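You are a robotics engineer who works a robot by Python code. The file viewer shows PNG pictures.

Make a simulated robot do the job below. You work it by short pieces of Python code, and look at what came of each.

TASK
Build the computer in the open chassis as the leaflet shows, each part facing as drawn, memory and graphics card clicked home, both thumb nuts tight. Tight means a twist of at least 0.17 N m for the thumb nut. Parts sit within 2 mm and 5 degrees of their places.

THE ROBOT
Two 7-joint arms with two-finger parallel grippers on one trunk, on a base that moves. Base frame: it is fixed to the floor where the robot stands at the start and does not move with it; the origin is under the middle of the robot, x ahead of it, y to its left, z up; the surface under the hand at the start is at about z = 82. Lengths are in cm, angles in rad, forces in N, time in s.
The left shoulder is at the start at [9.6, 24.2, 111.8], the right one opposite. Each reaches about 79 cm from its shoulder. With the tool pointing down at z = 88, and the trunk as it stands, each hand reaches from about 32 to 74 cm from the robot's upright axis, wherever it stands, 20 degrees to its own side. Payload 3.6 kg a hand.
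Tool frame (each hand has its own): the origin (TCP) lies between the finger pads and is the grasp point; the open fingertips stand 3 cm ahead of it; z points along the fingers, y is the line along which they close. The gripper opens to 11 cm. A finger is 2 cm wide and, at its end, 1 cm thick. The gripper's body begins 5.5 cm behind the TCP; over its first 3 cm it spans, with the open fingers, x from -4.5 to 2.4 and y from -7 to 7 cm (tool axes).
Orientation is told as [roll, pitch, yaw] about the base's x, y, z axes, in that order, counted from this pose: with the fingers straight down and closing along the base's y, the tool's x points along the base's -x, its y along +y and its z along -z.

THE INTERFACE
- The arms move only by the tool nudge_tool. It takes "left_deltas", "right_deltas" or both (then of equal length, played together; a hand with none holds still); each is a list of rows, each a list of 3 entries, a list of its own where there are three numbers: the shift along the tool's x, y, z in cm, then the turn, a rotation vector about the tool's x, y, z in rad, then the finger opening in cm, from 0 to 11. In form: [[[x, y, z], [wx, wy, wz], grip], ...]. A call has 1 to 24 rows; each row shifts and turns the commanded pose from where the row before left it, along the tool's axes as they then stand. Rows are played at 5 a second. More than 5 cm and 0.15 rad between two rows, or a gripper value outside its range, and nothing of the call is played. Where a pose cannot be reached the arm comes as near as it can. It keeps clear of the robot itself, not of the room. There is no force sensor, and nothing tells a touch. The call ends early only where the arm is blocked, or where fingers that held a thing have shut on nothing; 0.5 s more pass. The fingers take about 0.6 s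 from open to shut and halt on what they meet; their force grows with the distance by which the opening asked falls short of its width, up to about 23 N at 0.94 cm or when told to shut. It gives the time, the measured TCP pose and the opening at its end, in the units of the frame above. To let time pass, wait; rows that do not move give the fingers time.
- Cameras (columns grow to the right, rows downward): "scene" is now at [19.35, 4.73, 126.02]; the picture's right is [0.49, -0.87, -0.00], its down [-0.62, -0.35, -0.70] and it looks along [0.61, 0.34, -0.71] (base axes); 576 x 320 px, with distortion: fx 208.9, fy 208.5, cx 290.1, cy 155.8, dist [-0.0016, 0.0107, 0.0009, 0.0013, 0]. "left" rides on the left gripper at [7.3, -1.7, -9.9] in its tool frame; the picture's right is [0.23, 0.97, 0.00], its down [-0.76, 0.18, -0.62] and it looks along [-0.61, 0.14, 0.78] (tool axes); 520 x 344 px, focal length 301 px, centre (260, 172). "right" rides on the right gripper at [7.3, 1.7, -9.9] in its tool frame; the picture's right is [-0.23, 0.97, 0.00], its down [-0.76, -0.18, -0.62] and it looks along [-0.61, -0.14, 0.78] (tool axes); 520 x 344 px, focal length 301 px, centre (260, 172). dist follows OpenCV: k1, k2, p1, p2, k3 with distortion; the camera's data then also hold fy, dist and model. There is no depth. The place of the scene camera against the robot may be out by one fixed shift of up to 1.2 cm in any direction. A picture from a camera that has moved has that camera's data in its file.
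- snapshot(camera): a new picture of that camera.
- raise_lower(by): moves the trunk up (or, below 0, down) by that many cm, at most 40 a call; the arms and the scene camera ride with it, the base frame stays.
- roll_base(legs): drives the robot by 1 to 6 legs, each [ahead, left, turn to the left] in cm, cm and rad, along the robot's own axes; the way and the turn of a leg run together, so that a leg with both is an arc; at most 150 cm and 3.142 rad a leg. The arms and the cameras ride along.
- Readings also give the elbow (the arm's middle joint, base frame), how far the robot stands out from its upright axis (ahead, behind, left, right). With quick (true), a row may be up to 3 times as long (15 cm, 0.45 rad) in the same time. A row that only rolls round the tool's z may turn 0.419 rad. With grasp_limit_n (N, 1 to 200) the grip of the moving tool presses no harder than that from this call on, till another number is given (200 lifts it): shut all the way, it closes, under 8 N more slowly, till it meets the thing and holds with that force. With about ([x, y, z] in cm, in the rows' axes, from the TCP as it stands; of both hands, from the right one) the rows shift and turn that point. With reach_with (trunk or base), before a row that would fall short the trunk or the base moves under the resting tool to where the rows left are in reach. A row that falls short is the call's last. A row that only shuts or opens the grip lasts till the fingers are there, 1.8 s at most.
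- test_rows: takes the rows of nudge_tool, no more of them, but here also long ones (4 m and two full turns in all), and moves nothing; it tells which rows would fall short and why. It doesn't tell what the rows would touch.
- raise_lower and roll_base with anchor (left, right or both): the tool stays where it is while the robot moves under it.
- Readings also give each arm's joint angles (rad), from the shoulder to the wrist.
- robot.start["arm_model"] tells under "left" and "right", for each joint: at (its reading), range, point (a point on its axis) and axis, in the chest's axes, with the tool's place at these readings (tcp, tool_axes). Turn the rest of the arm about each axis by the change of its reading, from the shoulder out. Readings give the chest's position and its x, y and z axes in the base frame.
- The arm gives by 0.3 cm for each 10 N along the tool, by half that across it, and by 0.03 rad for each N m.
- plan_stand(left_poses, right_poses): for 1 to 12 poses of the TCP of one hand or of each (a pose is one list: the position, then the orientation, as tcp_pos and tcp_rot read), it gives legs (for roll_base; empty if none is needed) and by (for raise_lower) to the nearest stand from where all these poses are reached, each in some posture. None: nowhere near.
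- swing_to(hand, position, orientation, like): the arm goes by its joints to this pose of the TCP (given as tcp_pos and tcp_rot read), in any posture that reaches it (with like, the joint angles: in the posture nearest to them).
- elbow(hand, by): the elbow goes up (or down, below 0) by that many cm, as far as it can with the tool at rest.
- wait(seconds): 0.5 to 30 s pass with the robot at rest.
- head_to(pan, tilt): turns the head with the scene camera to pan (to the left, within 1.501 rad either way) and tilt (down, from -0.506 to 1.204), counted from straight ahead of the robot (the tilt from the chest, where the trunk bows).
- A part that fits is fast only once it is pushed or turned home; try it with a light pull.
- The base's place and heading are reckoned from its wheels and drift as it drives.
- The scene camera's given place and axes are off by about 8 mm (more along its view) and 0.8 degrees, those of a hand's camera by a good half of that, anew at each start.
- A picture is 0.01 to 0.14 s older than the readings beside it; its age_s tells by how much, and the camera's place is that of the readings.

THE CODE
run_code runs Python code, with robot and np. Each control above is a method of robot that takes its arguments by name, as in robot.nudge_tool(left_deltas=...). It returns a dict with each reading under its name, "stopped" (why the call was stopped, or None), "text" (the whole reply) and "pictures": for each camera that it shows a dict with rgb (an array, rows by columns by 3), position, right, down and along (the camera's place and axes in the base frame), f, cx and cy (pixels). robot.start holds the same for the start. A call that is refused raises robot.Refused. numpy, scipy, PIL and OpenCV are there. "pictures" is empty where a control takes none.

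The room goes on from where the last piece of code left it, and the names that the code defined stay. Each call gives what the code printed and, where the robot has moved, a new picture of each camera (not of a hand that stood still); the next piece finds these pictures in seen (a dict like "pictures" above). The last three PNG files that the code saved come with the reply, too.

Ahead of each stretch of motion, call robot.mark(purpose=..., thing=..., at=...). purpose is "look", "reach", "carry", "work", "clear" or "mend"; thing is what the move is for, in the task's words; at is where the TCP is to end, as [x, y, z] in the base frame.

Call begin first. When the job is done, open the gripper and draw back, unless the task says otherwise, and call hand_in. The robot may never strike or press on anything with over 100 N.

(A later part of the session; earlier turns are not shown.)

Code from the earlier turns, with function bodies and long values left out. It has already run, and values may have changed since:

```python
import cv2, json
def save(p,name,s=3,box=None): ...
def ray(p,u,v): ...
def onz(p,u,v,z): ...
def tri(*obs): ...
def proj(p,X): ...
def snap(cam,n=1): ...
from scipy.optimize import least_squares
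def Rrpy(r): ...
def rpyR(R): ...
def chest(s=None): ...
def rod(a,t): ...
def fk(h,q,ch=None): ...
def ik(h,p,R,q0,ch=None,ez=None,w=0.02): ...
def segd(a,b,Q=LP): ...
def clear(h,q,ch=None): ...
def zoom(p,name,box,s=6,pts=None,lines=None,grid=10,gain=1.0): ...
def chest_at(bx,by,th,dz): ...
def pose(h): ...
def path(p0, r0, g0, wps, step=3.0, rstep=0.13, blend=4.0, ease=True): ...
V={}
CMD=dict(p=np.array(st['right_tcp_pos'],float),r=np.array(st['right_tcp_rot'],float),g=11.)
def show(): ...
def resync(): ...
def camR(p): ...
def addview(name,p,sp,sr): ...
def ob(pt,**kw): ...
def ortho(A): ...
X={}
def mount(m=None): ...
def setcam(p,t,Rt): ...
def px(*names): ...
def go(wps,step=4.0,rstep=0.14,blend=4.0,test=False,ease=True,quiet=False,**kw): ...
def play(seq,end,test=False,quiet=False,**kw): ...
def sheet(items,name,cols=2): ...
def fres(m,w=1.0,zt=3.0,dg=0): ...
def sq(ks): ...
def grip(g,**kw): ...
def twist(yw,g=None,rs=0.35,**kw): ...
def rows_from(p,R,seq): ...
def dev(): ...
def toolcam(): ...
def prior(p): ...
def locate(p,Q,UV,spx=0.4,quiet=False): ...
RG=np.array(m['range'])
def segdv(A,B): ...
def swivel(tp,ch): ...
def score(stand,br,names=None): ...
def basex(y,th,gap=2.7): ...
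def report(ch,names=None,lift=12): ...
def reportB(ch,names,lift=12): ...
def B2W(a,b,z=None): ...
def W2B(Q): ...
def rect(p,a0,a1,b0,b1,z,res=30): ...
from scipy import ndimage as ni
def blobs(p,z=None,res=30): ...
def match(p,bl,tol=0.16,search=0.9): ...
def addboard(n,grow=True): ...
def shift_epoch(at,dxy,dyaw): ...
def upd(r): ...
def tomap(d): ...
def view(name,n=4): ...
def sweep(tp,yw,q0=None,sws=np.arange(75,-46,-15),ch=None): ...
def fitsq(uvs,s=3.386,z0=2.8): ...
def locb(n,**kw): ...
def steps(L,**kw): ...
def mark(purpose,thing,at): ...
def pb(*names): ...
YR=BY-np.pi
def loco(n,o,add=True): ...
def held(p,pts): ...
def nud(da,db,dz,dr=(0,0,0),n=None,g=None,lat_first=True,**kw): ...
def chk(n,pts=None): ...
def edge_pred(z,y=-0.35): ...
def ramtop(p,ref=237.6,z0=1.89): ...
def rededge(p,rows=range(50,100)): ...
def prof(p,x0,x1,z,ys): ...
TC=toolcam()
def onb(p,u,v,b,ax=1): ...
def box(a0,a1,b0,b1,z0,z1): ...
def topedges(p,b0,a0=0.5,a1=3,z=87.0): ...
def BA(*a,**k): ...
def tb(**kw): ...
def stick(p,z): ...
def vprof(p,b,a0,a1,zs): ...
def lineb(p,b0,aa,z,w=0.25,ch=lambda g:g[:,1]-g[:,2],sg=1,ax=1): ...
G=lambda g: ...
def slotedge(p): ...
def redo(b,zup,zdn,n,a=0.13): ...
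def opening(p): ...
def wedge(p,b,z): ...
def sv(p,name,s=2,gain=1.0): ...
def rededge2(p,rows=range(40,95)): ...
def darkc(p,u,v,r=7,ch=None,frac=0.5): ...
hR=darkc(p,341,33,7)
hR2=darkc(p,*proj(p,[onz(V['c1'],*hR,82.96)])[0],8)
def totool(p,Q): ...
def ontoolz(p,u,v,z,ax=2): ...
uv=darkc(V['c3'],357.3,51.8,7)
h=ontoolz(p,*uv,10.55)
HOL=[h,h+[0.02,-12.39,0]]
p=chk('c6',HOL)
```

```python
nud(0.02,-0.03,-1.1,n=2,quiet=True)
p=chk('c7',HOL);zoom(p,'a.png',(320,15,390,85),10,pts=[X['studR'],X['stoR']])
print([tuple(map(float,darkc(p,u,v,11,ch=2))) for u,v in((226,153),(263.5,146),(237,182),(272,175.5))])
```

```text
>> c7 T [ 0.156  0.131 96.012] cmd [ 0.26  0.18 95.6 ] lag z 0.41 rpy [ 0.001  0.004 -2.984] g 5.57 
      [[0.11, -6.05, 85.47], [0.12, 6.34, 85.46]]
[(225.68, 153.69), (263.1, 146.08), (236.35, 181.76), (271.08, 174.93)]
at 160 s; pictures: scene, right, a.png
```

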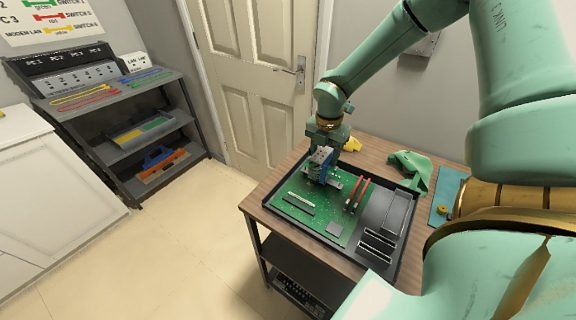

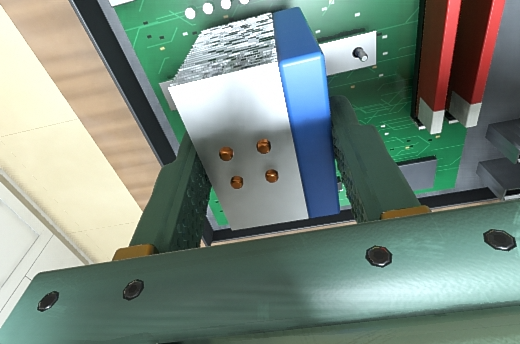

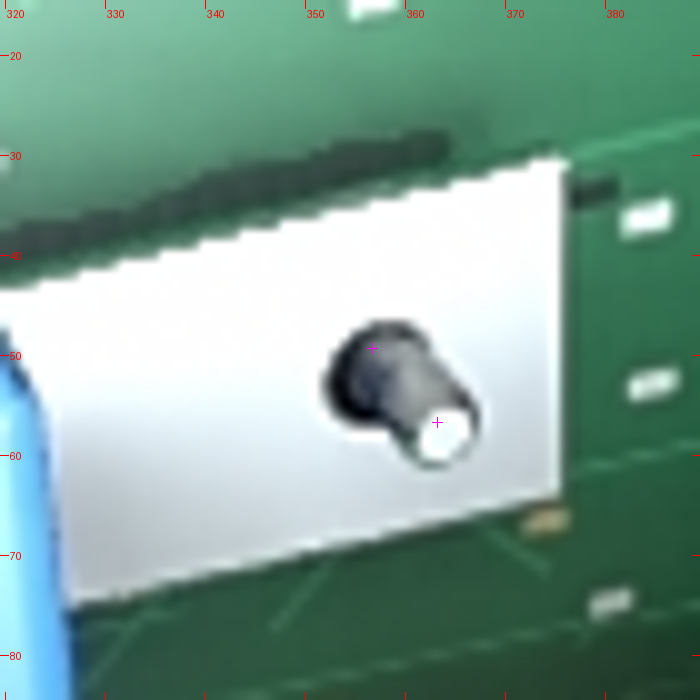

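```python
P1=[darkc(V['c1'],u,v,9,ch=2) for u,v in((229,103.5),(258.5,97),(237.5,129),(265,123))]
P2=[darkc(V['c2'],u,v,11,ch=2) for u,v in((226,153),(263.5,146),(237,182),(272,175.5))]
for a_,b_ in zip(P1,P2):print(tb(c1=a_,c2=b_))
print('hole',tb(c1=hR,c2=hR2))
print(W2B(V['c2']['T']))
sheet([('c1',(175,10,315,60),7),('c2',(160,40,335,100),6),('c1',(220,145,335,185),8),('c2',(220,200,350,240),8)],'a.png',1)
print([k for k in X if k.startswith(('cool','hole','nut'))])
for k in X:
    if k.startswith(('cool','hole','nut')):print(k,W2B(X[k]))
```

```text
(array([17.59, -9.41, 92.93]), [0.01, 0.01])
(array([ 17.58, -11.01,  92.92]), [0.01, 0.01])
(array([15.99, -9.4 , 92.93]), [0.01, 0.01])
(array([ 15.98, -11.  ,  92.91]), [0.01, 0.01])
hole (array([ 16.74, -17.25,  82.74]), [0.02, 0.02])
[ 16.906 -10.997  93.542]
['nutA', 'nutB', 'holeR', 'holeL', 'cool_a', 'cool_b', 'cool_c', 'cool_d', 'cool_fl', 'cool_fr']
nutA [  9.151 -33.76   84.741]
nutB [ 15.87  -45.486  84.741]
holeR [ 24.423 -46.757  83.74 ]
holeL [ 24.41  -34.366  83.741]
cool_a [ 23.602 -40.571  93.794]
cool_b [ 23.584 -38.967  93.794]
cool_c [ 25.194 -40.564  93.793]
cool_d [ 25.195 -38.962  93.793]
cool_fl [ 20.341 -37.76   93.623]
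cool_fr [ 20.451 -43.241  93.631]
at 160 s; pictures: a.png
```

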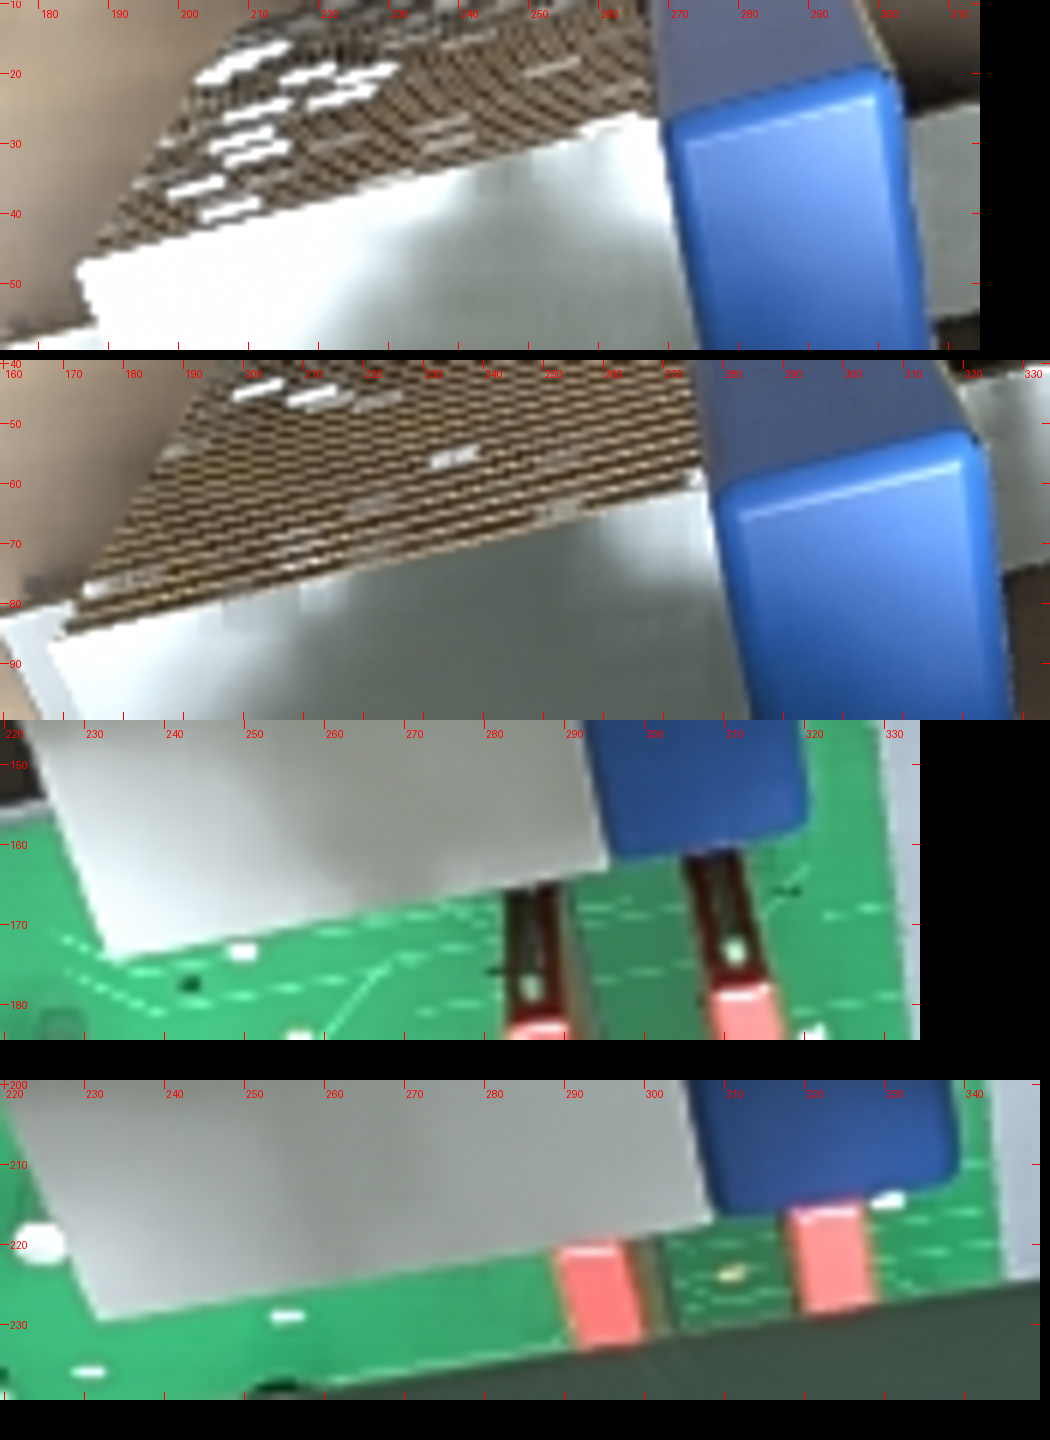

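```python
sheet([('c1',(340,80,500,225),5,dict(gain=1.5)),('x11',(260,95,420,240),5,dict(gain=1.5)),('c1',(55,120,215,275),5,dict(gain=1.5)),('x11',(150,105,310,260),5,dict(gain=1.5))],'a.png',2)
s=seen['scene'];zoom(s,'b.png',(285,95,365,200),9,grid=10)
print(TC)
```

```text
{'position': array([ 7.414,  1.463, -9.68 ]), 'right': array([-0.233,  0.972,  0.002]), 'down': array([-0.759, -0.181, -0.625]), 'along': array([-0.607, -0.147,  0.781]), 'f': 301.4, 'cx': np.float64(259.5), 'cy': np.float64(171.5)}
at 160 s; pictures: a.png, b.png
```

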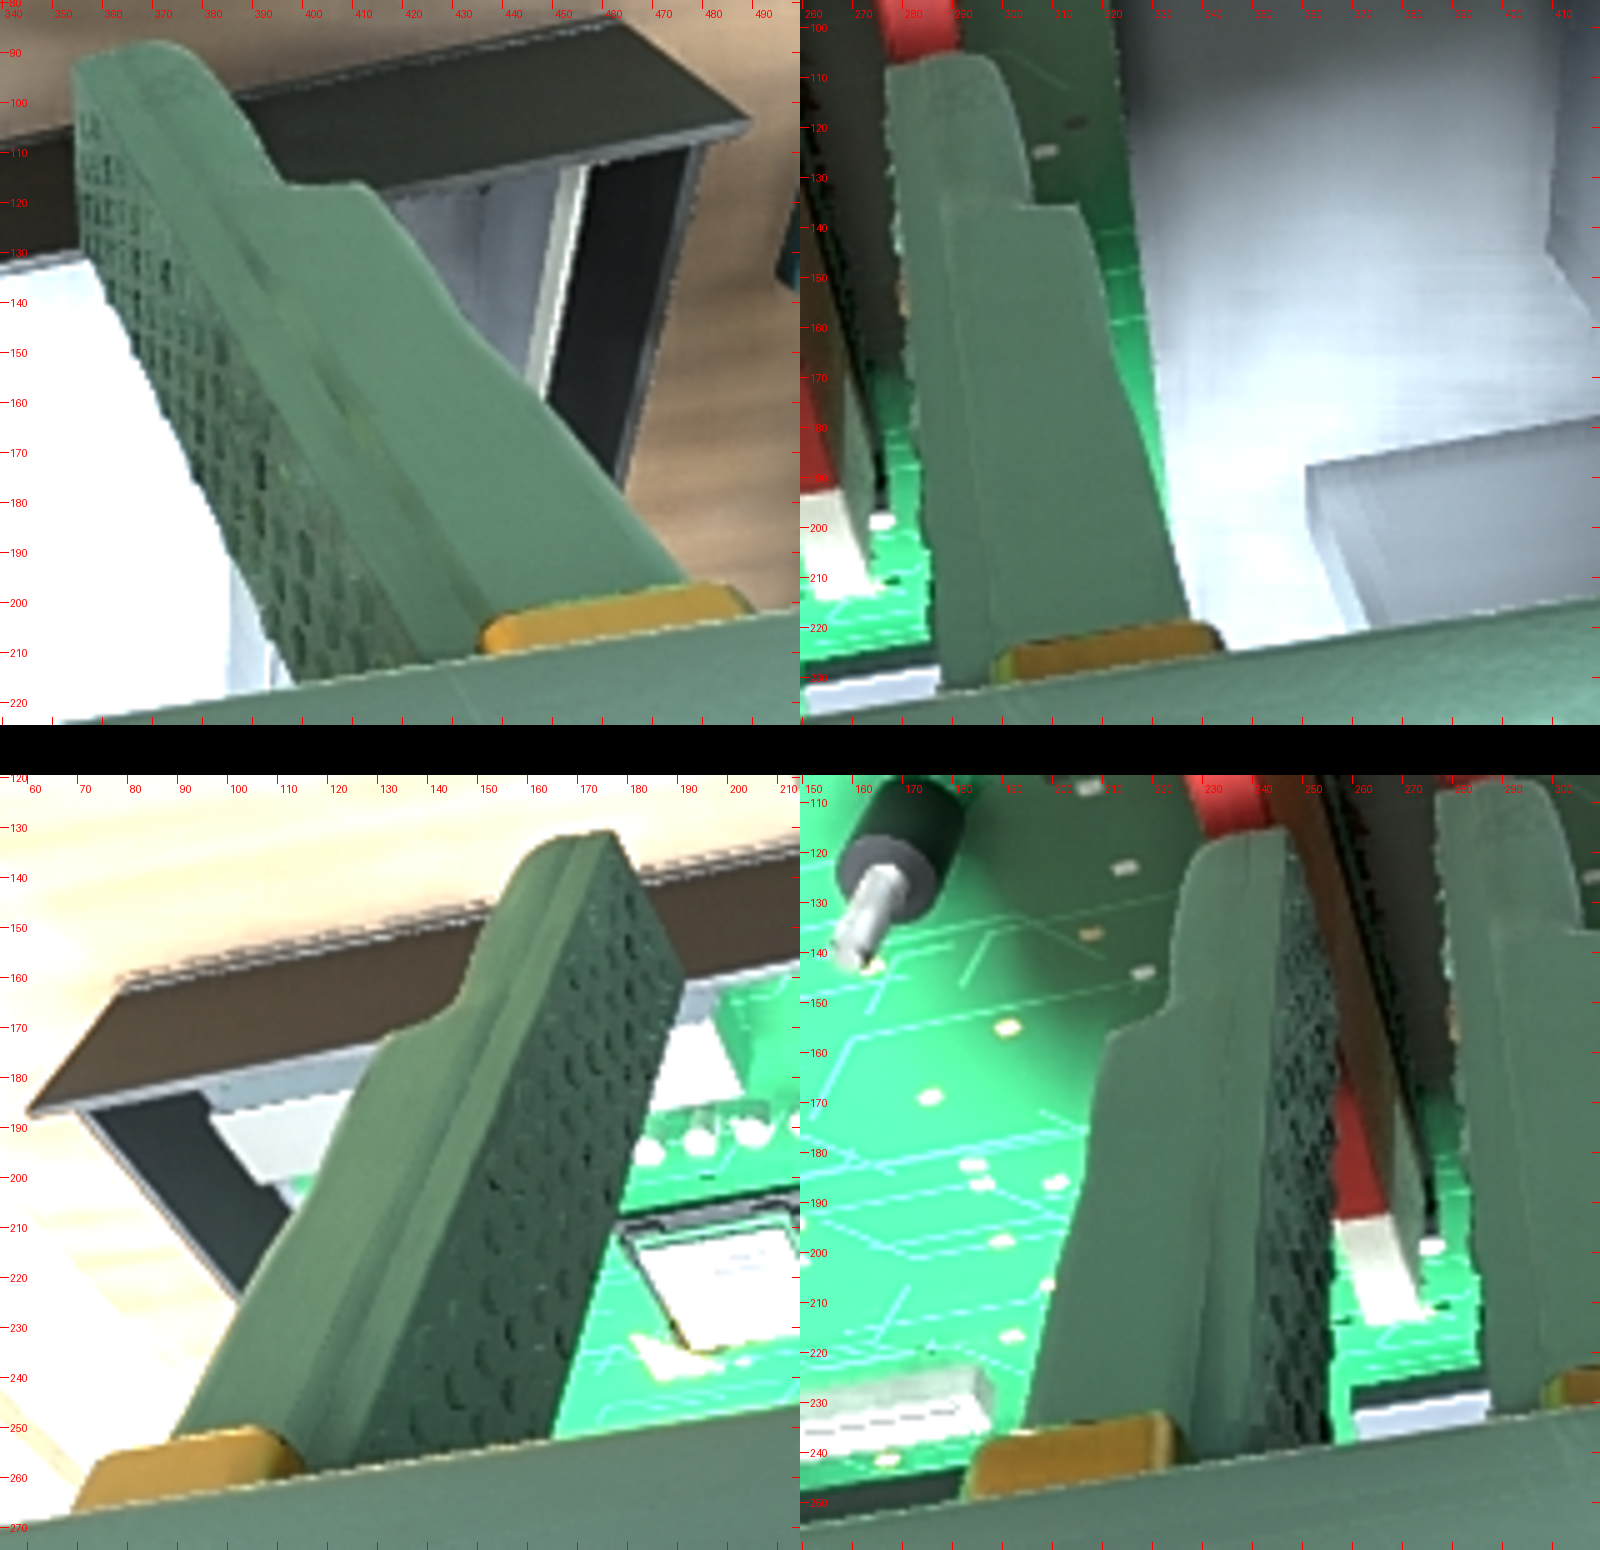

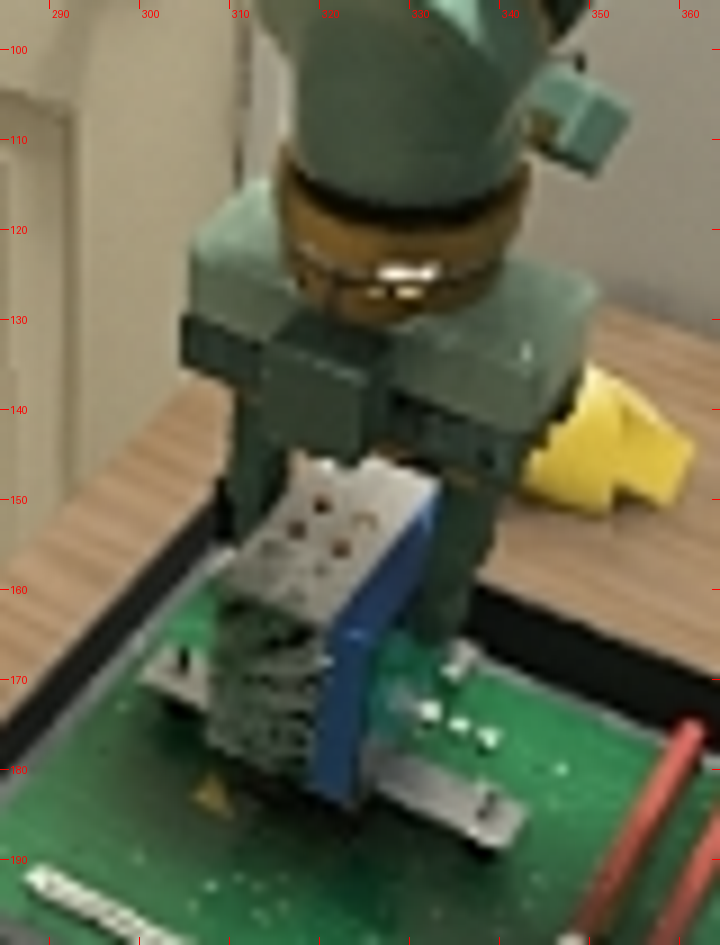

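```python
def ftri(uv1,uv2,sg,g1=8.35,g2=1.26):
    A=dict(TC);B=dict(TC);A['position']=TC['position']-[0,sg*g1/2,0];B['position']=TC['position']-[0,sg*g2/2,0]
    return tri((A,*uv1),(B,*uv2))
print('R gold outer',ftri((486,196.5),(340,218.5),1));print('R gold inner',ftri((438,203),(299.5,225),1))
print('R step',ftri((413,116.5),(315.5,136),1));print('R tip',ftri((354.5,92),(277,108),1))
print('L gold outer',ftri((74.5,256),(186,237),-1));print('L step',ftri((131,172),(211,157),-1));print('L tip',ftri((177,131),(246.5,115),-1))
print('L tip back',ftri((191.5,159),(257,146),-1))
# body's lower front edge
for uv in((0,278),(260,234),(519,198.5)):
    o,d=ray(TC,*uv);print(uv,[ (o+d*(x-o[0])/d[0]).round(2) for x in(2.4,2.0,1.5)])
```

```text
R gold outer (array([ 1.153,  1.502, -4.259]), [0.01, 0.01])
R gold inner (array([ 1.102,  0.422, -4.203]), [0.01, 0.01])
R step (array([0.976, 1.461, 0.13 ]), [0.0, 0.0])
R tip (array([0.918, 0.091, 3.145]), [0.02, 0.02])
L gold outer (array([ 1.357, -1.485, -4.252]), [0.02, 0.02])
L step (array([ 0.934, -1.5  ,  0.198]), [0.02, 0.02])
L tip (array([ 0.899, -0.124,  3.123]), [0.02, 0.02])
L tip back (array([-0.878, -0.053,  3.092]), [0.0, 0.0])
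(0, 278) [array([ 2.4 , -6.32, -5.54]), array([ 2.  , -6.95, -5.2 ]), array([ 1.5 , -7.72, -4.79])]
(260, 234) [array([ 2.4 ,  0.26, -5.41]), array([ 2.  ,  0.17, -5.07]), array([ 1.5 ,  0.05, -4.65])]
(519, 198.5) [array([ 2.4 ,  5.32, -5.52]), array([ 2.  ,  5.63, -5.19]), array([ 1.5 ,  6.01, -4.78])]
at 160 s; pictures: none, as the robot has not moved
```

```python
def best_views(Q,k=6,m=25):
    o=[]
    for n,p in V.items():
        try:
            d=np.array(Q)-p['position']
            if d@p['along']<=0:continue
            u,v=proj(p,[Q])[0];H,Wd=p['rgb'].shape[:2]
            lim=(278-0.155*u) if Wd==520 else H
            if m<u<Wd-m and m*0.4<v<lim-8:o.append((np.linalg.norm(d)*301/p['f'],n,u,v))
        except Exception as e:pass
    return sorted(o)[:k]
items=[]
for k in('nutA','nutB'):
    bv=best_views(X[k],6);print(k,[(n,round(d,1)) for d,n,u,v in bv])
    items+=[(n,(u-35,v-30,u+35,v+30),6) for d,n,u,v in bv]
sheet(items,'a.png',3)
```

```text
nutA [('v17', np.float64(34.3)), ('v41', np.float64(35.5)), ('v3', np.float64(42.4)), ('v2', np.float64(42.6)), ('v1', np.float64(51.7)), ('R1', np.float64(66.7))]
nutB [('v19', np.float64(15.3)), ('v18', np.float64(17.1)), ('v28', np.float64(19.6)), ('v27', np.float64(22.5)), ('v42', np.float64(25.1)), ('v17', np.float64(27.0))]
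at 160 s; pictures: a.png
```

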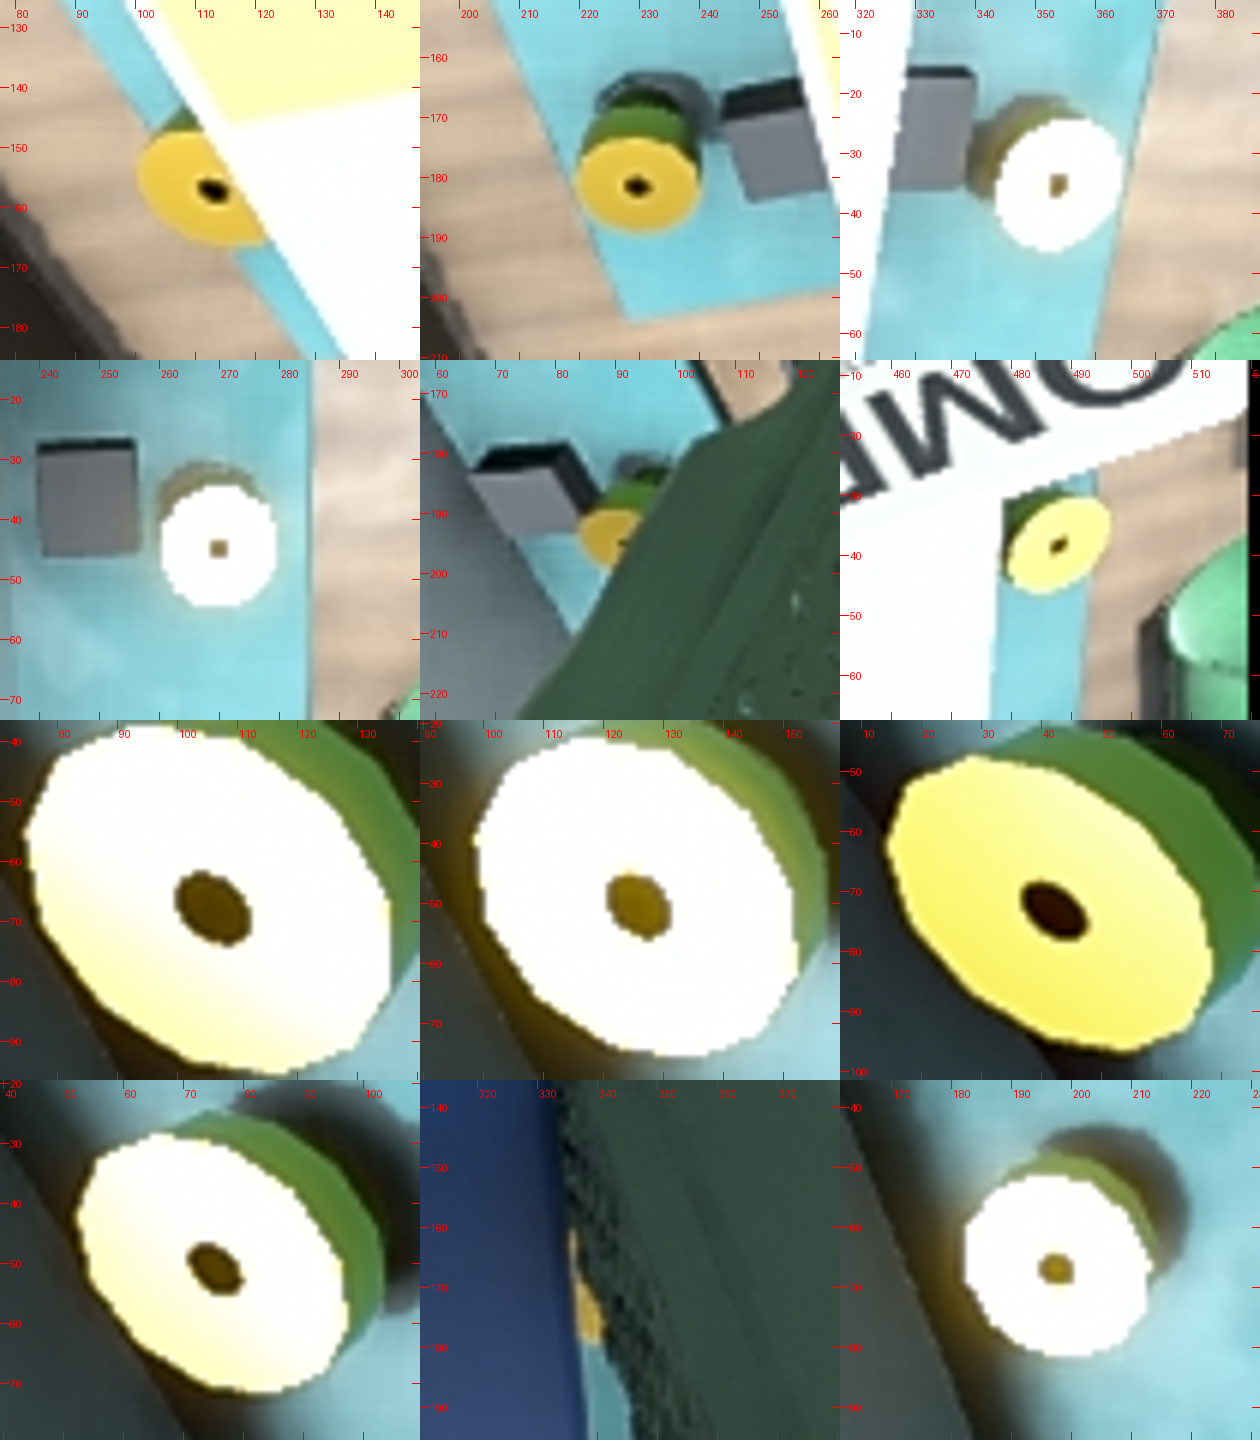

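```python
print(RG.T)
for nm,tp,yws in(('A',B2W(9.15,-33.76,87.4),(YR,-1.414)),('B',B2W(15.87,-45.48,87.4),(-1.414,)),('R',B2W(0.13,-6.13,91),(1.4,-1.4,-4.2)),('L',B2W(0.13,6.26,91),(1.4,-1.4,-4.2))):
    for yw in yws:
        print(nm,yw);sweep(tp,yw,sws=[30,15,0,-15])
```

```text
[[-1.152 -0.401 -2.566  0.035 -2.862 -2.862 -3.002]
 [ 2.967  2.566  2.566  2.513  2.862  2.862  3.002]]
A -2.984592653589793
  30 [ 0.79  2.06 -1.8   1.87 -1.49  0.57  0.82] OK [ 47.  20. 132.] [23.0, 10.2, 10.9, 20.6]
  15 [ 0.35  2.03 -1.56  1.87 -1.08  0.33  0.65] OK [ 48.  25. 134.] [23.9, 10.5, 10.9, 20.6]
  0 [-0.1   2.06 -1.33  1.87 -0.05  0.2  -0.18] OK [ 48.  31. 134.] [24.4, 10.7, 10.9, 20.6]
  -15 [-0.49  2.12 -1.16  1.87  0.91  0.33 -1.08] OK [ 48.  37. 134.] [24.6, 10.8, 10.9, 20.6]
A -1.414
  30 [ 0.79  2.06 -1.8   1.87 -1.49  0.57 -0.75] OK [ 47.  20. 132.] [23.0, 10.2, 10.9, 17.9]
  15 [ 0.35  2.03 -1.56  1.87 -1.08  0.33 -0.92] OK [ 48.  25. 134.] [23.9, 10.5, 10.9, 17.9]
  0 [-0.1   2.06 -1.33  1.87 -0.05  0.2  -1.75] OK [ 48.  31. 134.] [24.4, 10.7, 10.9, 17.9]
  -15 [-0.49  2.12 -1.16  1.87  0.91  0.33 -2.65] OK [ 48.  37. 134.] [24.6, 10.8, 10.9, 17.9]
B -1.414
  30 [ 1.13  2.09 -2.14  1.43 -1.1   0.75 -1.53] OK [ 46.  16. 128.] [21.0, 14.0, 17.8, 21.7]
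  15 [ 0.82  2.01 -2.07  1.43 -0.66  0.62 -1.74] OK [ 48.  20. 130.] [21.9, 15.1, 17.8, 21.7]
  0 [ 0.44  1.94 -1.92  1.43 -0.14  0.56 -2.08] OK [ 49.  24. 131.] [21.9, 15.7, 17.8, 21.7]
  -15 [-0.04  1.9  -1.68  1.43  0.35  0.62 -2.45] OK [ 49.  28. 130.] [21.3, 16.0, 17.8, 21.7]
R 1.4
  30 [-0.6   2.22 -0.19  1.98 -1.46  0.59  3.52] -- [ 45.  42. 135.] [26.5, 26.8, 28.8, 22.4]
  15 [-0.67  2.43 -0.29  1.98 -1.04  0.35  3.34] -- [ 42.  47. 137.] [28.7, 28.3, 28.8, 22.4]
  0 [-0.76  2.63 -0.39  1.98 -0.05  0.22  2.53] -- [ 37.  51. 138.] [29.9, 28.9, 28.8, 22.4]
  -15 [-0.86  2.82 -0.51  1.98  0.86  0.35  1.66] -- [ 32.  55. 137.] [30.5, 28.9, 28.8, 22.4]
R -1.4
  30 [-0.6   2.22 -0.19  1.98 -1.46  0.59  0.04] OK [ 45.  42. 135.] [26.5, 26.8, 28.8, 36.5]
  15 [-0.67  2.43 -0.29  1.98 -1.04  0.35 -0.14] OK [ 42.  47. 137.] [28.7, 28.3, 28.8, 36.5]
  0 [-0.76  2.63 -0.39  1.98 -0.05  0.22 -0.95] -- [ 37.  51. 138.] [29.9, 28.9, 28.8, 36.5]
  -15 [-0.86  2.82 -0.51  1.98  0.86  0.35 -1.82] -- [ 32.  55. 137.] [30.5, 28.9, 28.8, 36.5]
R -4.2
  30 [-0.6   2.22 -0.19  1.98 -1.46  0.59  2.84] OK [ 45.  42. 135.] [26.5, 26.8, 28.8, 22.0]
  15 [-0.67  2.43 -0.29  1.98 -1.04  0.35  2.66] OK [ 42.  47. 137.] [28.7, 28.3, 28.8, 22.0]
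  0 [-0.76  2.63 -0.39  1.98 -0.05  0.22  1.85] -- [ 37.  51. 138.] [29.9, 28.9, 28.8, 22.0]
  -15 [-0.86  2.82 -0.51  1.98  0.86  0.35  0.98] -- [ 32.  55. 137.] [30.5, 28.9, 28.8, 22.0]
L 1.4
  30 [-0.94  2.41  0.18  1.58 -1.12  0.75  3.26] -- [ 41.  50. 132.] [27.8, 33.4, 41.1, 34.7]
  15 [-0.92  2.59 -0.02  1.58 -0.68  0.6   3.04] -- [ 37.  53. 134.] [29.4, 37.0, 41.1, 34.7]
  0 [-0.94  2.77 -0.2   1.58 -0.14  0.55  2.67] -- [ 33.  56. 134.] [30.3, 39.3, 41.1, 34.7]
  -15 [-1.    2.94 -0.38  1.58  0.37  0.6   2.26] -- [ 29.  58. 134.] [30.6, 40.4, 41.1, 34.7]
L -1.4
  30 [-0.94  2.41  0.18  1.58 -1.12  0.75 -0.22] OK [ 41.  50. 132.] [27.8, 33.4, 41.1, 48.8]
  15 [-0.92  2.59 -0.02  1.58 -0.68  0.6  -0.44] -- [ 37.  53. 134.] [29.4, 37.0, 41.1, 48.8]
  0 [-0.94  2.77 -0.2   1.58 -0.14  0.55 -0.82] -- [ 33.  56. 134.] [30.3, 39.3, 41.1, 48.8]
  -15 [-1.    2.94 -0.38  1.58  0.37  0.6  -1.22] -- [ 29.  58. 134.] [30.6, 40.4, 41.1, 48.8]
L -4.2
  30 [-0.94  2.41  0.18  1.58 -1.12  0.75  2.58] OK [ 41.  50. 132.] [27.8, 33.4, 41.1, 34.1]
  15 [-0.92  2.59 -0.02  1.58 -0.68  0.6   2.36] -- [ 37.  53. 134.] [29.4, 37.0, 41.1, 34.1]
  0 [-0.94  2.77 -0.2   1.58 -0.14  0.55  1.98] -- [ 33.  56. 134.] [30.3, 39.3, 41.1, 34.1]
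  -15 [-1.    2.94 -0.38  1.58  0.37  0.6   1.58] -- [ 29.  58. 134.] [30.6, 40.4, 41.1, 34.1]
at 160 s; pictures: none, as the robot has not moved
```

```python
mark('clear','cooler',B2W(0.26,0.12,101))
steps([(B2W(0.26,0.12,96.0),YR,0),(B2W(0.26,0.12,96.0),YR,7.2),(B2W(0.26,0.12,96.0),YR,7.2)],quiet=True)
p=chk('c8',HOL);print(darkc(p,226,153,11,ch=2))
YQ=YR+np.pi/2
mark('reach','thumb nut',B2W(9.15,-33.76,87.4))
go([(B2W(0.26,0.12,101.2),YR,7.2),(B2W(3,-8,102),YR+0.3,6),(B2W(9.2,-31,96),YQ,4.2),(B2W(9.2,-33.7,91.2),YQ,4.2)],step=4,rstep=0.145,blend=2.5)
p=view('n1');print(W2B(p['T']),rpyR(p['RT']));zoom(p,'a.png',(0,0,520,344),2,pts=[X['nutA']],grid=50)
```

```text
>> c8 T [ 0.213 -0.067 95.964] cmd [ 0.26  0.12 96.  ] lag z -0.04 rpy [ 0.002  0.001 -2.984] g 7.19 
      [[0.14, -6.26, 85.43], [0.15, 6.13, 85.4]]
(np.float64(221.16), np.float64(156.06))
t 164.3 stop None pos [55.74, 30.83, 91.3] rot [0.003, 0.003, -1.4139] g 4.29 | cmd [55.916 31.223 91.2  ] [ 0.     0.    -1.414] 
   q [0.593, 2.164, -1.655, 1.95, -1.288, 0.515, -0.88] elb [45.89, 20.97, 135.58] {'upper': 25.5, 'fore': 11.2, 'hand': 10.7, 'cam': 15.9} [[6.109, -2.094]]
[  8.997 -34.072  91.335] [ 0.004  0.003 -1.412]
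at 164 s; pictures: scene, right, a.png
```

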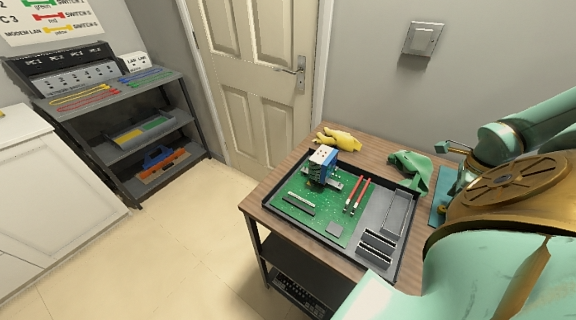

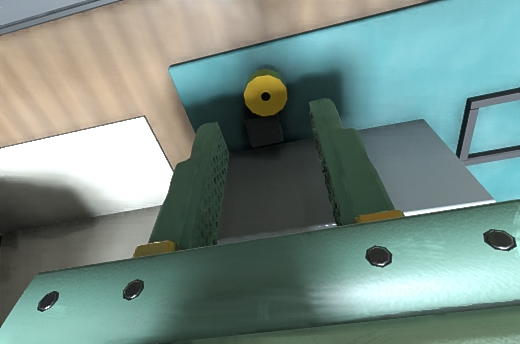

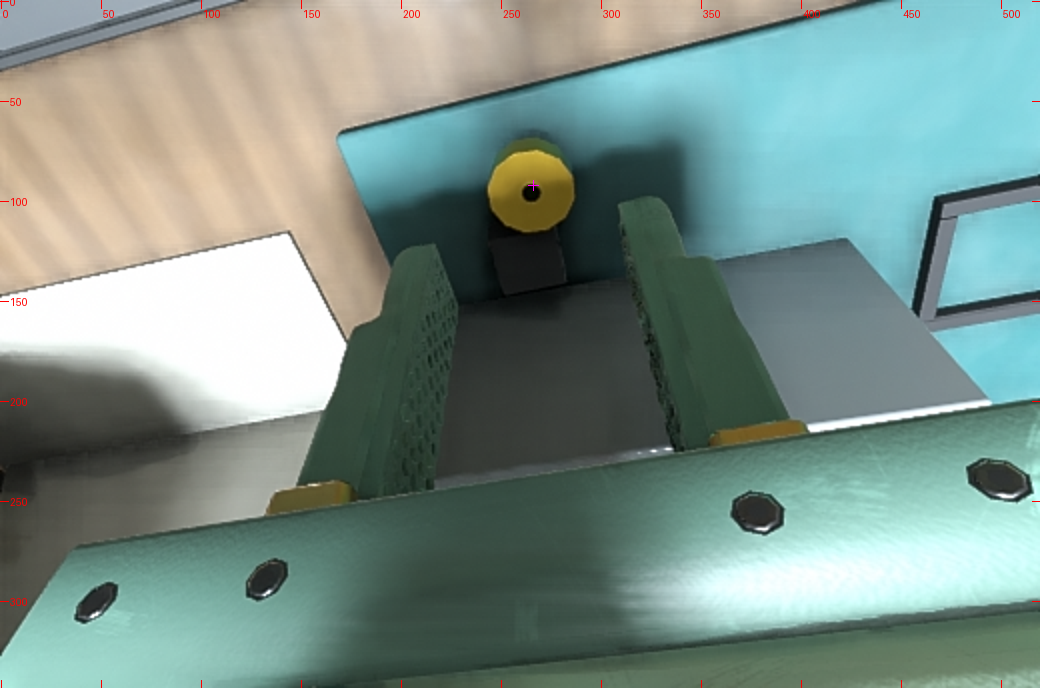

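```python
def samp(p,uv):
    uv=np.asarray(uv,np.float32).reshape(1,-1,2);return cv2.remap(np.asarray(p['rgb'],np.float32),uv[...,0],uv[...,1],cv2.INTER_CUBIC)[0]
def nutedges(p,C,r0=1.05,r1=1.6,angs=None):
    out=[];rs=np.arange(r0,r1,0.005)
    for t in (np.radians(np.arange(0,360,4)) if angs is None else angs):
        Q=C+np.outer(rs,[np.cos(t),np.sin(t),0]);uv=proj(p,Q)
        if uv.min()<1 or uv[:,0].max()>518:continue
        g=samp(p,uv)[:,0];d=-ni.gaussian_filter1d(np.gradient(g),3);k=np.argmax(d)
        if 3<k<len(rs)-4:out.append((uv[k],d[k]))
    m=np.median([o[1] for o in out]);return np.array([o[0] for o in out if o[1]>0.35*m])
def nutfit(p,C,Rn=None,angs=None):
    C=np.array(C,float)
    for it in range(2):
        E=nutedges(p,C,angs=angs);rays=[ray(p,*e) for e in E];o=rays[0][0];D=np.array([r[1] for r in rays])
        def f(x):
            z=C[2] if Rn is None else x[2];R=x[2] if Rn is None else Rn
            Q=o+D*((z-o[2])/D[:,2])[:,None];dx,dy=Q[:,0]-x[0],Q[:,1]-x[1];t=(np.arctan2(dy,dx)-x[3]+np.pi/12)%(np.pi/6)-np.pi/12
            return (np.hypot(dx,dy)*np.cos(t)-R)/(o[2]-z)*15
        s=min((least_squares(f,[C[0],C[1],1.28 if Rn is None else C[2],ph],loss='cauchy',f_scale=0.02) for ph in(0,0.17,0.35)),key=lambda s:s.cost)
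        C=np.array([s.x[0],s.x[1],C[2] if Rn is None else s.x[2]])
    return C,s.x[2],s.x[3]%(np.pi/6),np.median(abs(s.fun)),len(E)
for n in('v18','v19','v27','v28','v17'):
    C,R,ph,e,k=nutfit(V[n],X['nutB']);print(n,W2B(C),round(R,3),round(ph,3),round(e,3),k)
p=V['n1'];uv=darkc(p,265.5,96,8,ch=0);C0=onz(p,*uv,84.74);print(uv,W2B(C0))
C,R,ph,e,k=nutfit(p,C0);print(W2B(C),R,ph,e,k,totool(p,C))
zoom(p,'a.png',(235,60,300,125),12)
```

```text
v18 [ 15.861 -45.495  84.741] 1.235 0.269 0.007 90
v19 [ 15.856 -45.476  84.741] 1.236 0.252 0.008 90
v27 [ 15.846 -45.475  84.741] 1.241 0.267 0.006 90
v28 [ 15.861 -45.432  84.741] 1.238 0.265 0.004 90
v17 [ 15.844 -45.472  84.741] 1.253 0.27 0.008 90
(np.float64(265.2), np.float64(96.2)) [  9.03  -33.971  84.74 ]
[  9.029 -33.968  84.74 ] 1.2331000220539639 0.06895537572384386 0.004101237567876365 90 [0.084 0.005 6.596]
at 164 s; pictures: a.png
```

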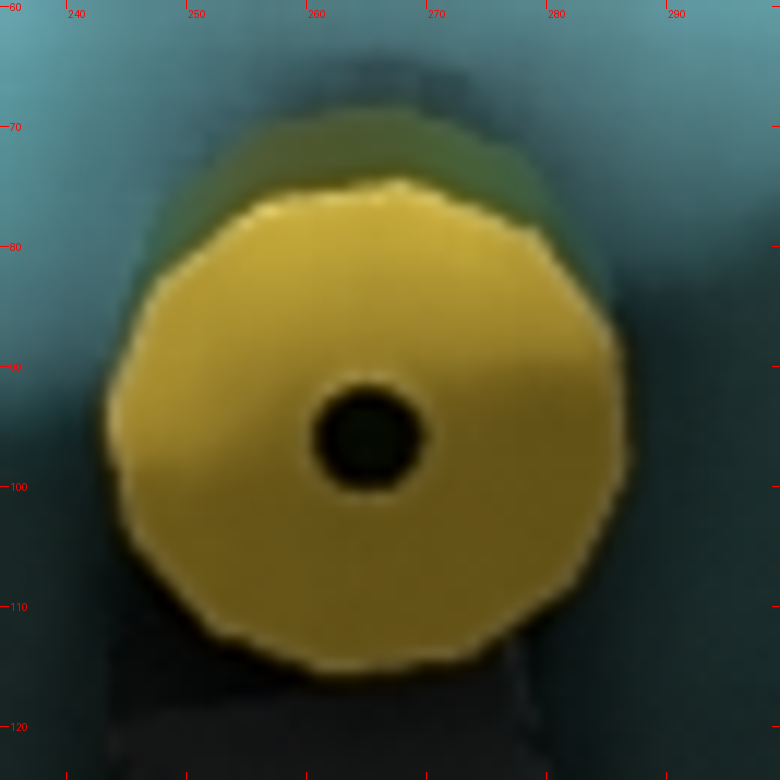

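```python
RN=1.235
c=W2B(CMD['p'])
go([(B2W(c[0]+0.03,c[1]+0.07,c[2]-3.88),YQ-0.088,3.3)],step=1.6)
p=view('n2');C2,R,ph,e,k=nutfit(p,C,RN);print(W2B(p['T']),W2B(C2),ph,e,k,totool(p,C2));print(tb(n1=uv,n2=darkc(p,*proj(p,[C2])[0],9,ch=0)))
```

```text
t 165.5 stop None pos [55.74, 31.14, 87.43] rot [-0.001, 0.0, -1.5019] g 3.51 | cmd [55.935 31.297 87.32 ] [ 0.     0.    -1.502] 
   q [0.555, 2.044, -1.682, 1.881, -1.295, 0.424, -0.723] elb [47.6, 22.59, 132.91] {'upper': 23.5, 'fore': 10.4, 'hand': 11.0, 'cam': 18.4} [[5.934, -2.269]]
[  9.044 -33.717  87.415] [  8.953 -33.832  84.758] 0.06522258254276912 0.005237208012469074 72 [-0.127 -0.078  2.656]
(array([  8.95, -34.09,  84.4 ]), [0.07, 0.07])
at 165 s; pictures: scene, right
```

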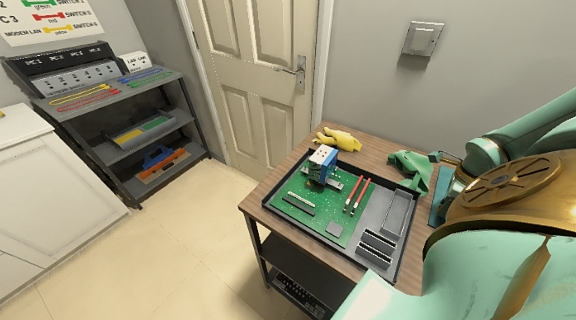

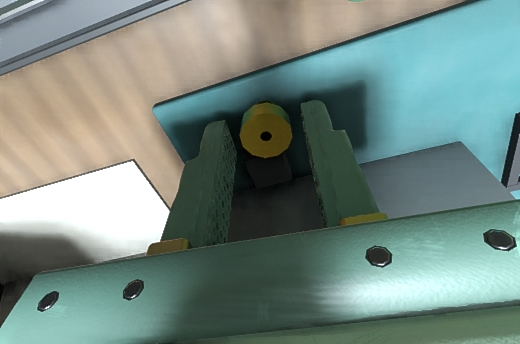

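```python
c=W2B(CMD['p']);r=CMD['r']
steps([(B2W(c[0]-0.05,c[1]-0.14,c[2]),r,3.0),(B2W(c[0]-0.05,c[1]-0.14,c[2]),r,0)])
p=view('n3');uv3=darkc(p,*proj(p,[C2])[0],9,ch=0);print(uv3,ontoolz(p,*uv3,2.66))
C3,R,ph,e,k=nutfit(p,onz(p,*uv3,84.75),RN);print(W2B(p['T']),W2B(C3),ph,e,k,totool(p,C3))
zoom(p,'a.png',(205,85,325,185),8,gain=1.4)
```

```text
t 166.1 stop None pos [55.84, 31.06, 87.3] rot [-0.001, 0.0, -1.5019] g 2.4 | cmd [55.907 31.151 87.32 ] [ 0.     0.    -1.502] 
   q [0.557, 2.044, -1.688, 1.881, -1.293, 0.421, -0.724] elb [47.6, 22.59, 132.91] {'upper': 23.5, 'fore': 10.4, 'hand': 11.0, 'cam': 18.3} [[5.934, -2.269]]
(np.float64(266.28), np.float64(134.95)) [-0.085 -0.03   2.66 ]
[  9.116 -33.781  87.325] [  9.069 -33.903  84.617] 0.06903042203481312 0.009569529261360446 65 [-0.13  -0.035  2.707]
at 166 s; pictures: scene, right, a.png
```

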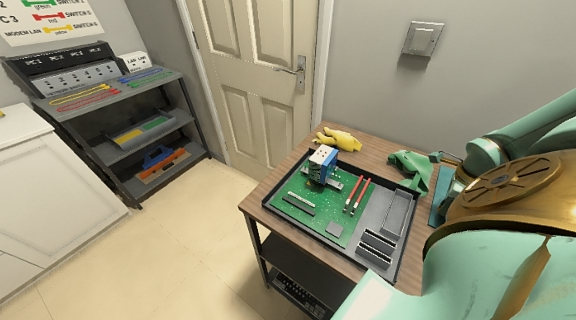

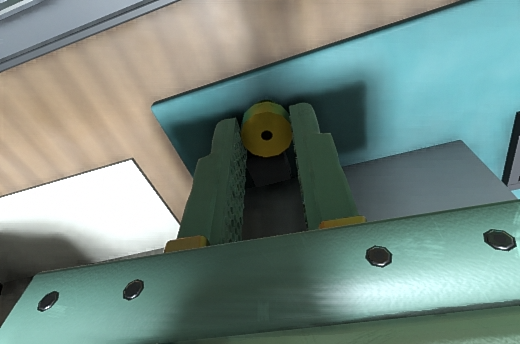

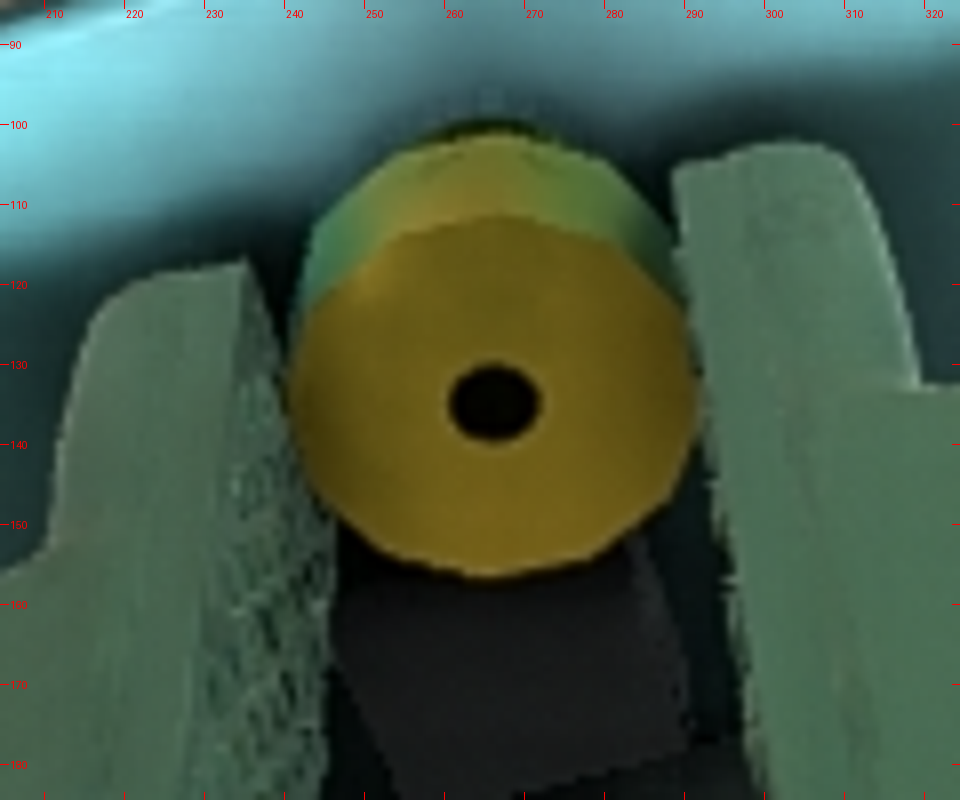

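```python
NUT=np.array([[-0.09,-0.03,2.66],[-0.09,-0.03,4.81]])
SR=np.array([0.14,-6.135]);SL=np.array([0.14,6.25])
def over(S,z,yw,off=(0,0)):
    return B2W(S[0]+off[0],S[1]+off[1],z)-Rrpy([0,0,yw])@[NUT[0][0],NUT[0][1],0]
mark('carry','thumb nut',over(SR,91.4,1.4))
c=W2B(CMD['p']);y0=CMD['r'][2]
wp=[(B2W(c[0],c[1]+0.3,92.5),y0+0.15,0),(B2W(7,-24,95),-0.7,0),(B2W(0.3,-7.5,94.3),1.2,0),(over(SR,92.1,1.4,(0.08,0.08)),1.4,0)]
go(wp,step=3.5,rstep=0.145,blend=2)
p=chk('n4',NUT);print(darkc(p,*uv3,9,ch=0));zoom(p,'a.png',(0,0,520,344),2,pts=[X['studR']],grid=50)
```

```text
t 171.2 stop None pos [42.5, 57.0, 91.99] rot [-0.0, -0.001, 1.3971] g 2.4 | cmd [42.679 57.04  92.1  ] [0.  0.  1.4] 
   q [0.162, 1.532, -0.405, 2.009, -2.204, 1.503, -3.012] elb [50.18, 30.47, 120.42] {'upper': 13.6, 'fore': 13.9, 'hand': 28.6, 'cam': 22.2} [[6.283, 0.0]]
   >> n4 T [ 0.086 -6.222 91.968] cmd [ 0.163 -6.131 92.1  ] lag z -0.13 rpy [-0.001  0.     1.398] g 2.4 
      [[0.15, -6.15, 89.31], [0.15, -6.15, 87.16]]
(np.float64(266.35), np.float64(135.0))
at 171 s; pictures: scene, right, a.png
```

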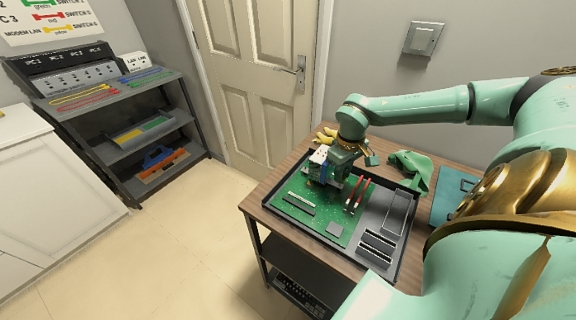

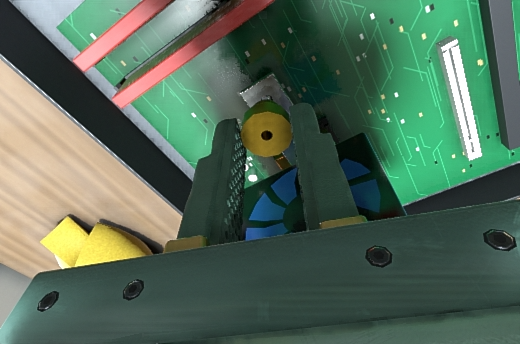

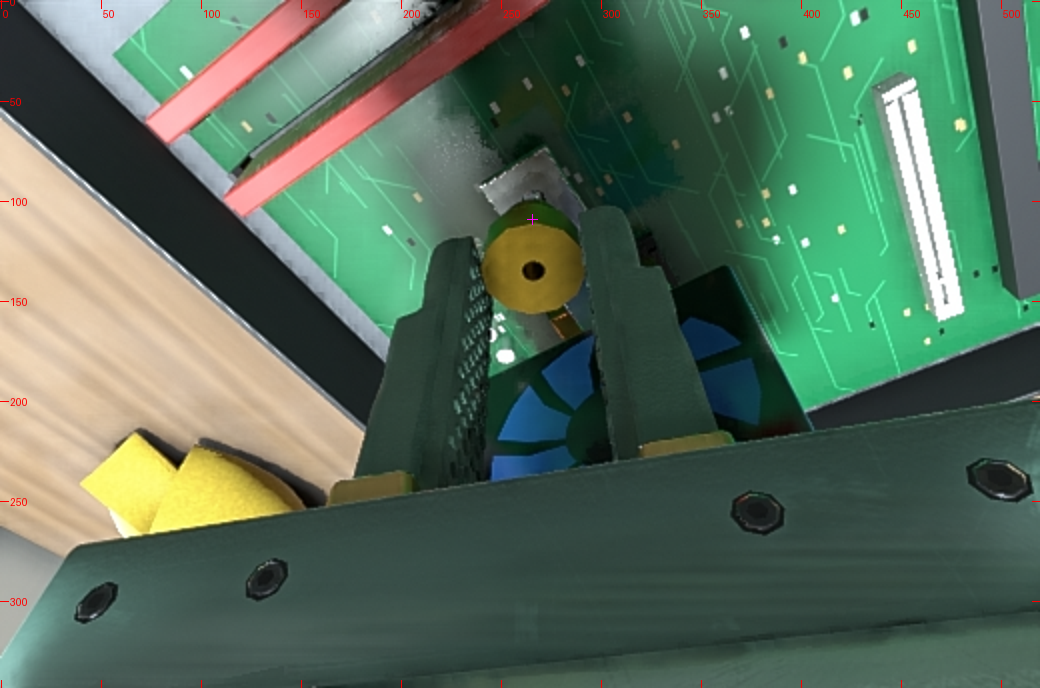

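```python
nud(0,0.0,-0.8,n=2)
p=chk('n5',NUT);print(darkc(p,*uv3,9,ch=0));zoom(p,'a.png',(205,60,325,170),7,pts=[X['studR']],gain=1.4)
```

```text
t 172.0 stop None pos [42.5, 56.93, 91.4] rot [-0.002, -0.003, 1.3951] g 2.4 | cmd [42.679 57.04  91.3  ] [0.  0.  1.4] 
   q [0.159, 1.515, -0.41, 2.004, -2.224, 1.503, -3.009] elb [50.27, 30.26, 119.81] {'upper': 13.1, 'fore': 13.4, 'hand': 28.6, 'cam': 22.2} [[6.283, 0.0]]
   >> n5 T [ 0.006 -6.195 91.374] cmd [ 0.163 -6.131 91.3  ] lag z 0.07 rpy [-0.003 -0.003  1.397] g 2.4 
      [[0.07, -6.12, 88.71], [0.08, -6.11, 86.56]]
(np.float64(266.38), np.float64(135.03))
at 172 s; pictures: scene, right, a.png
```

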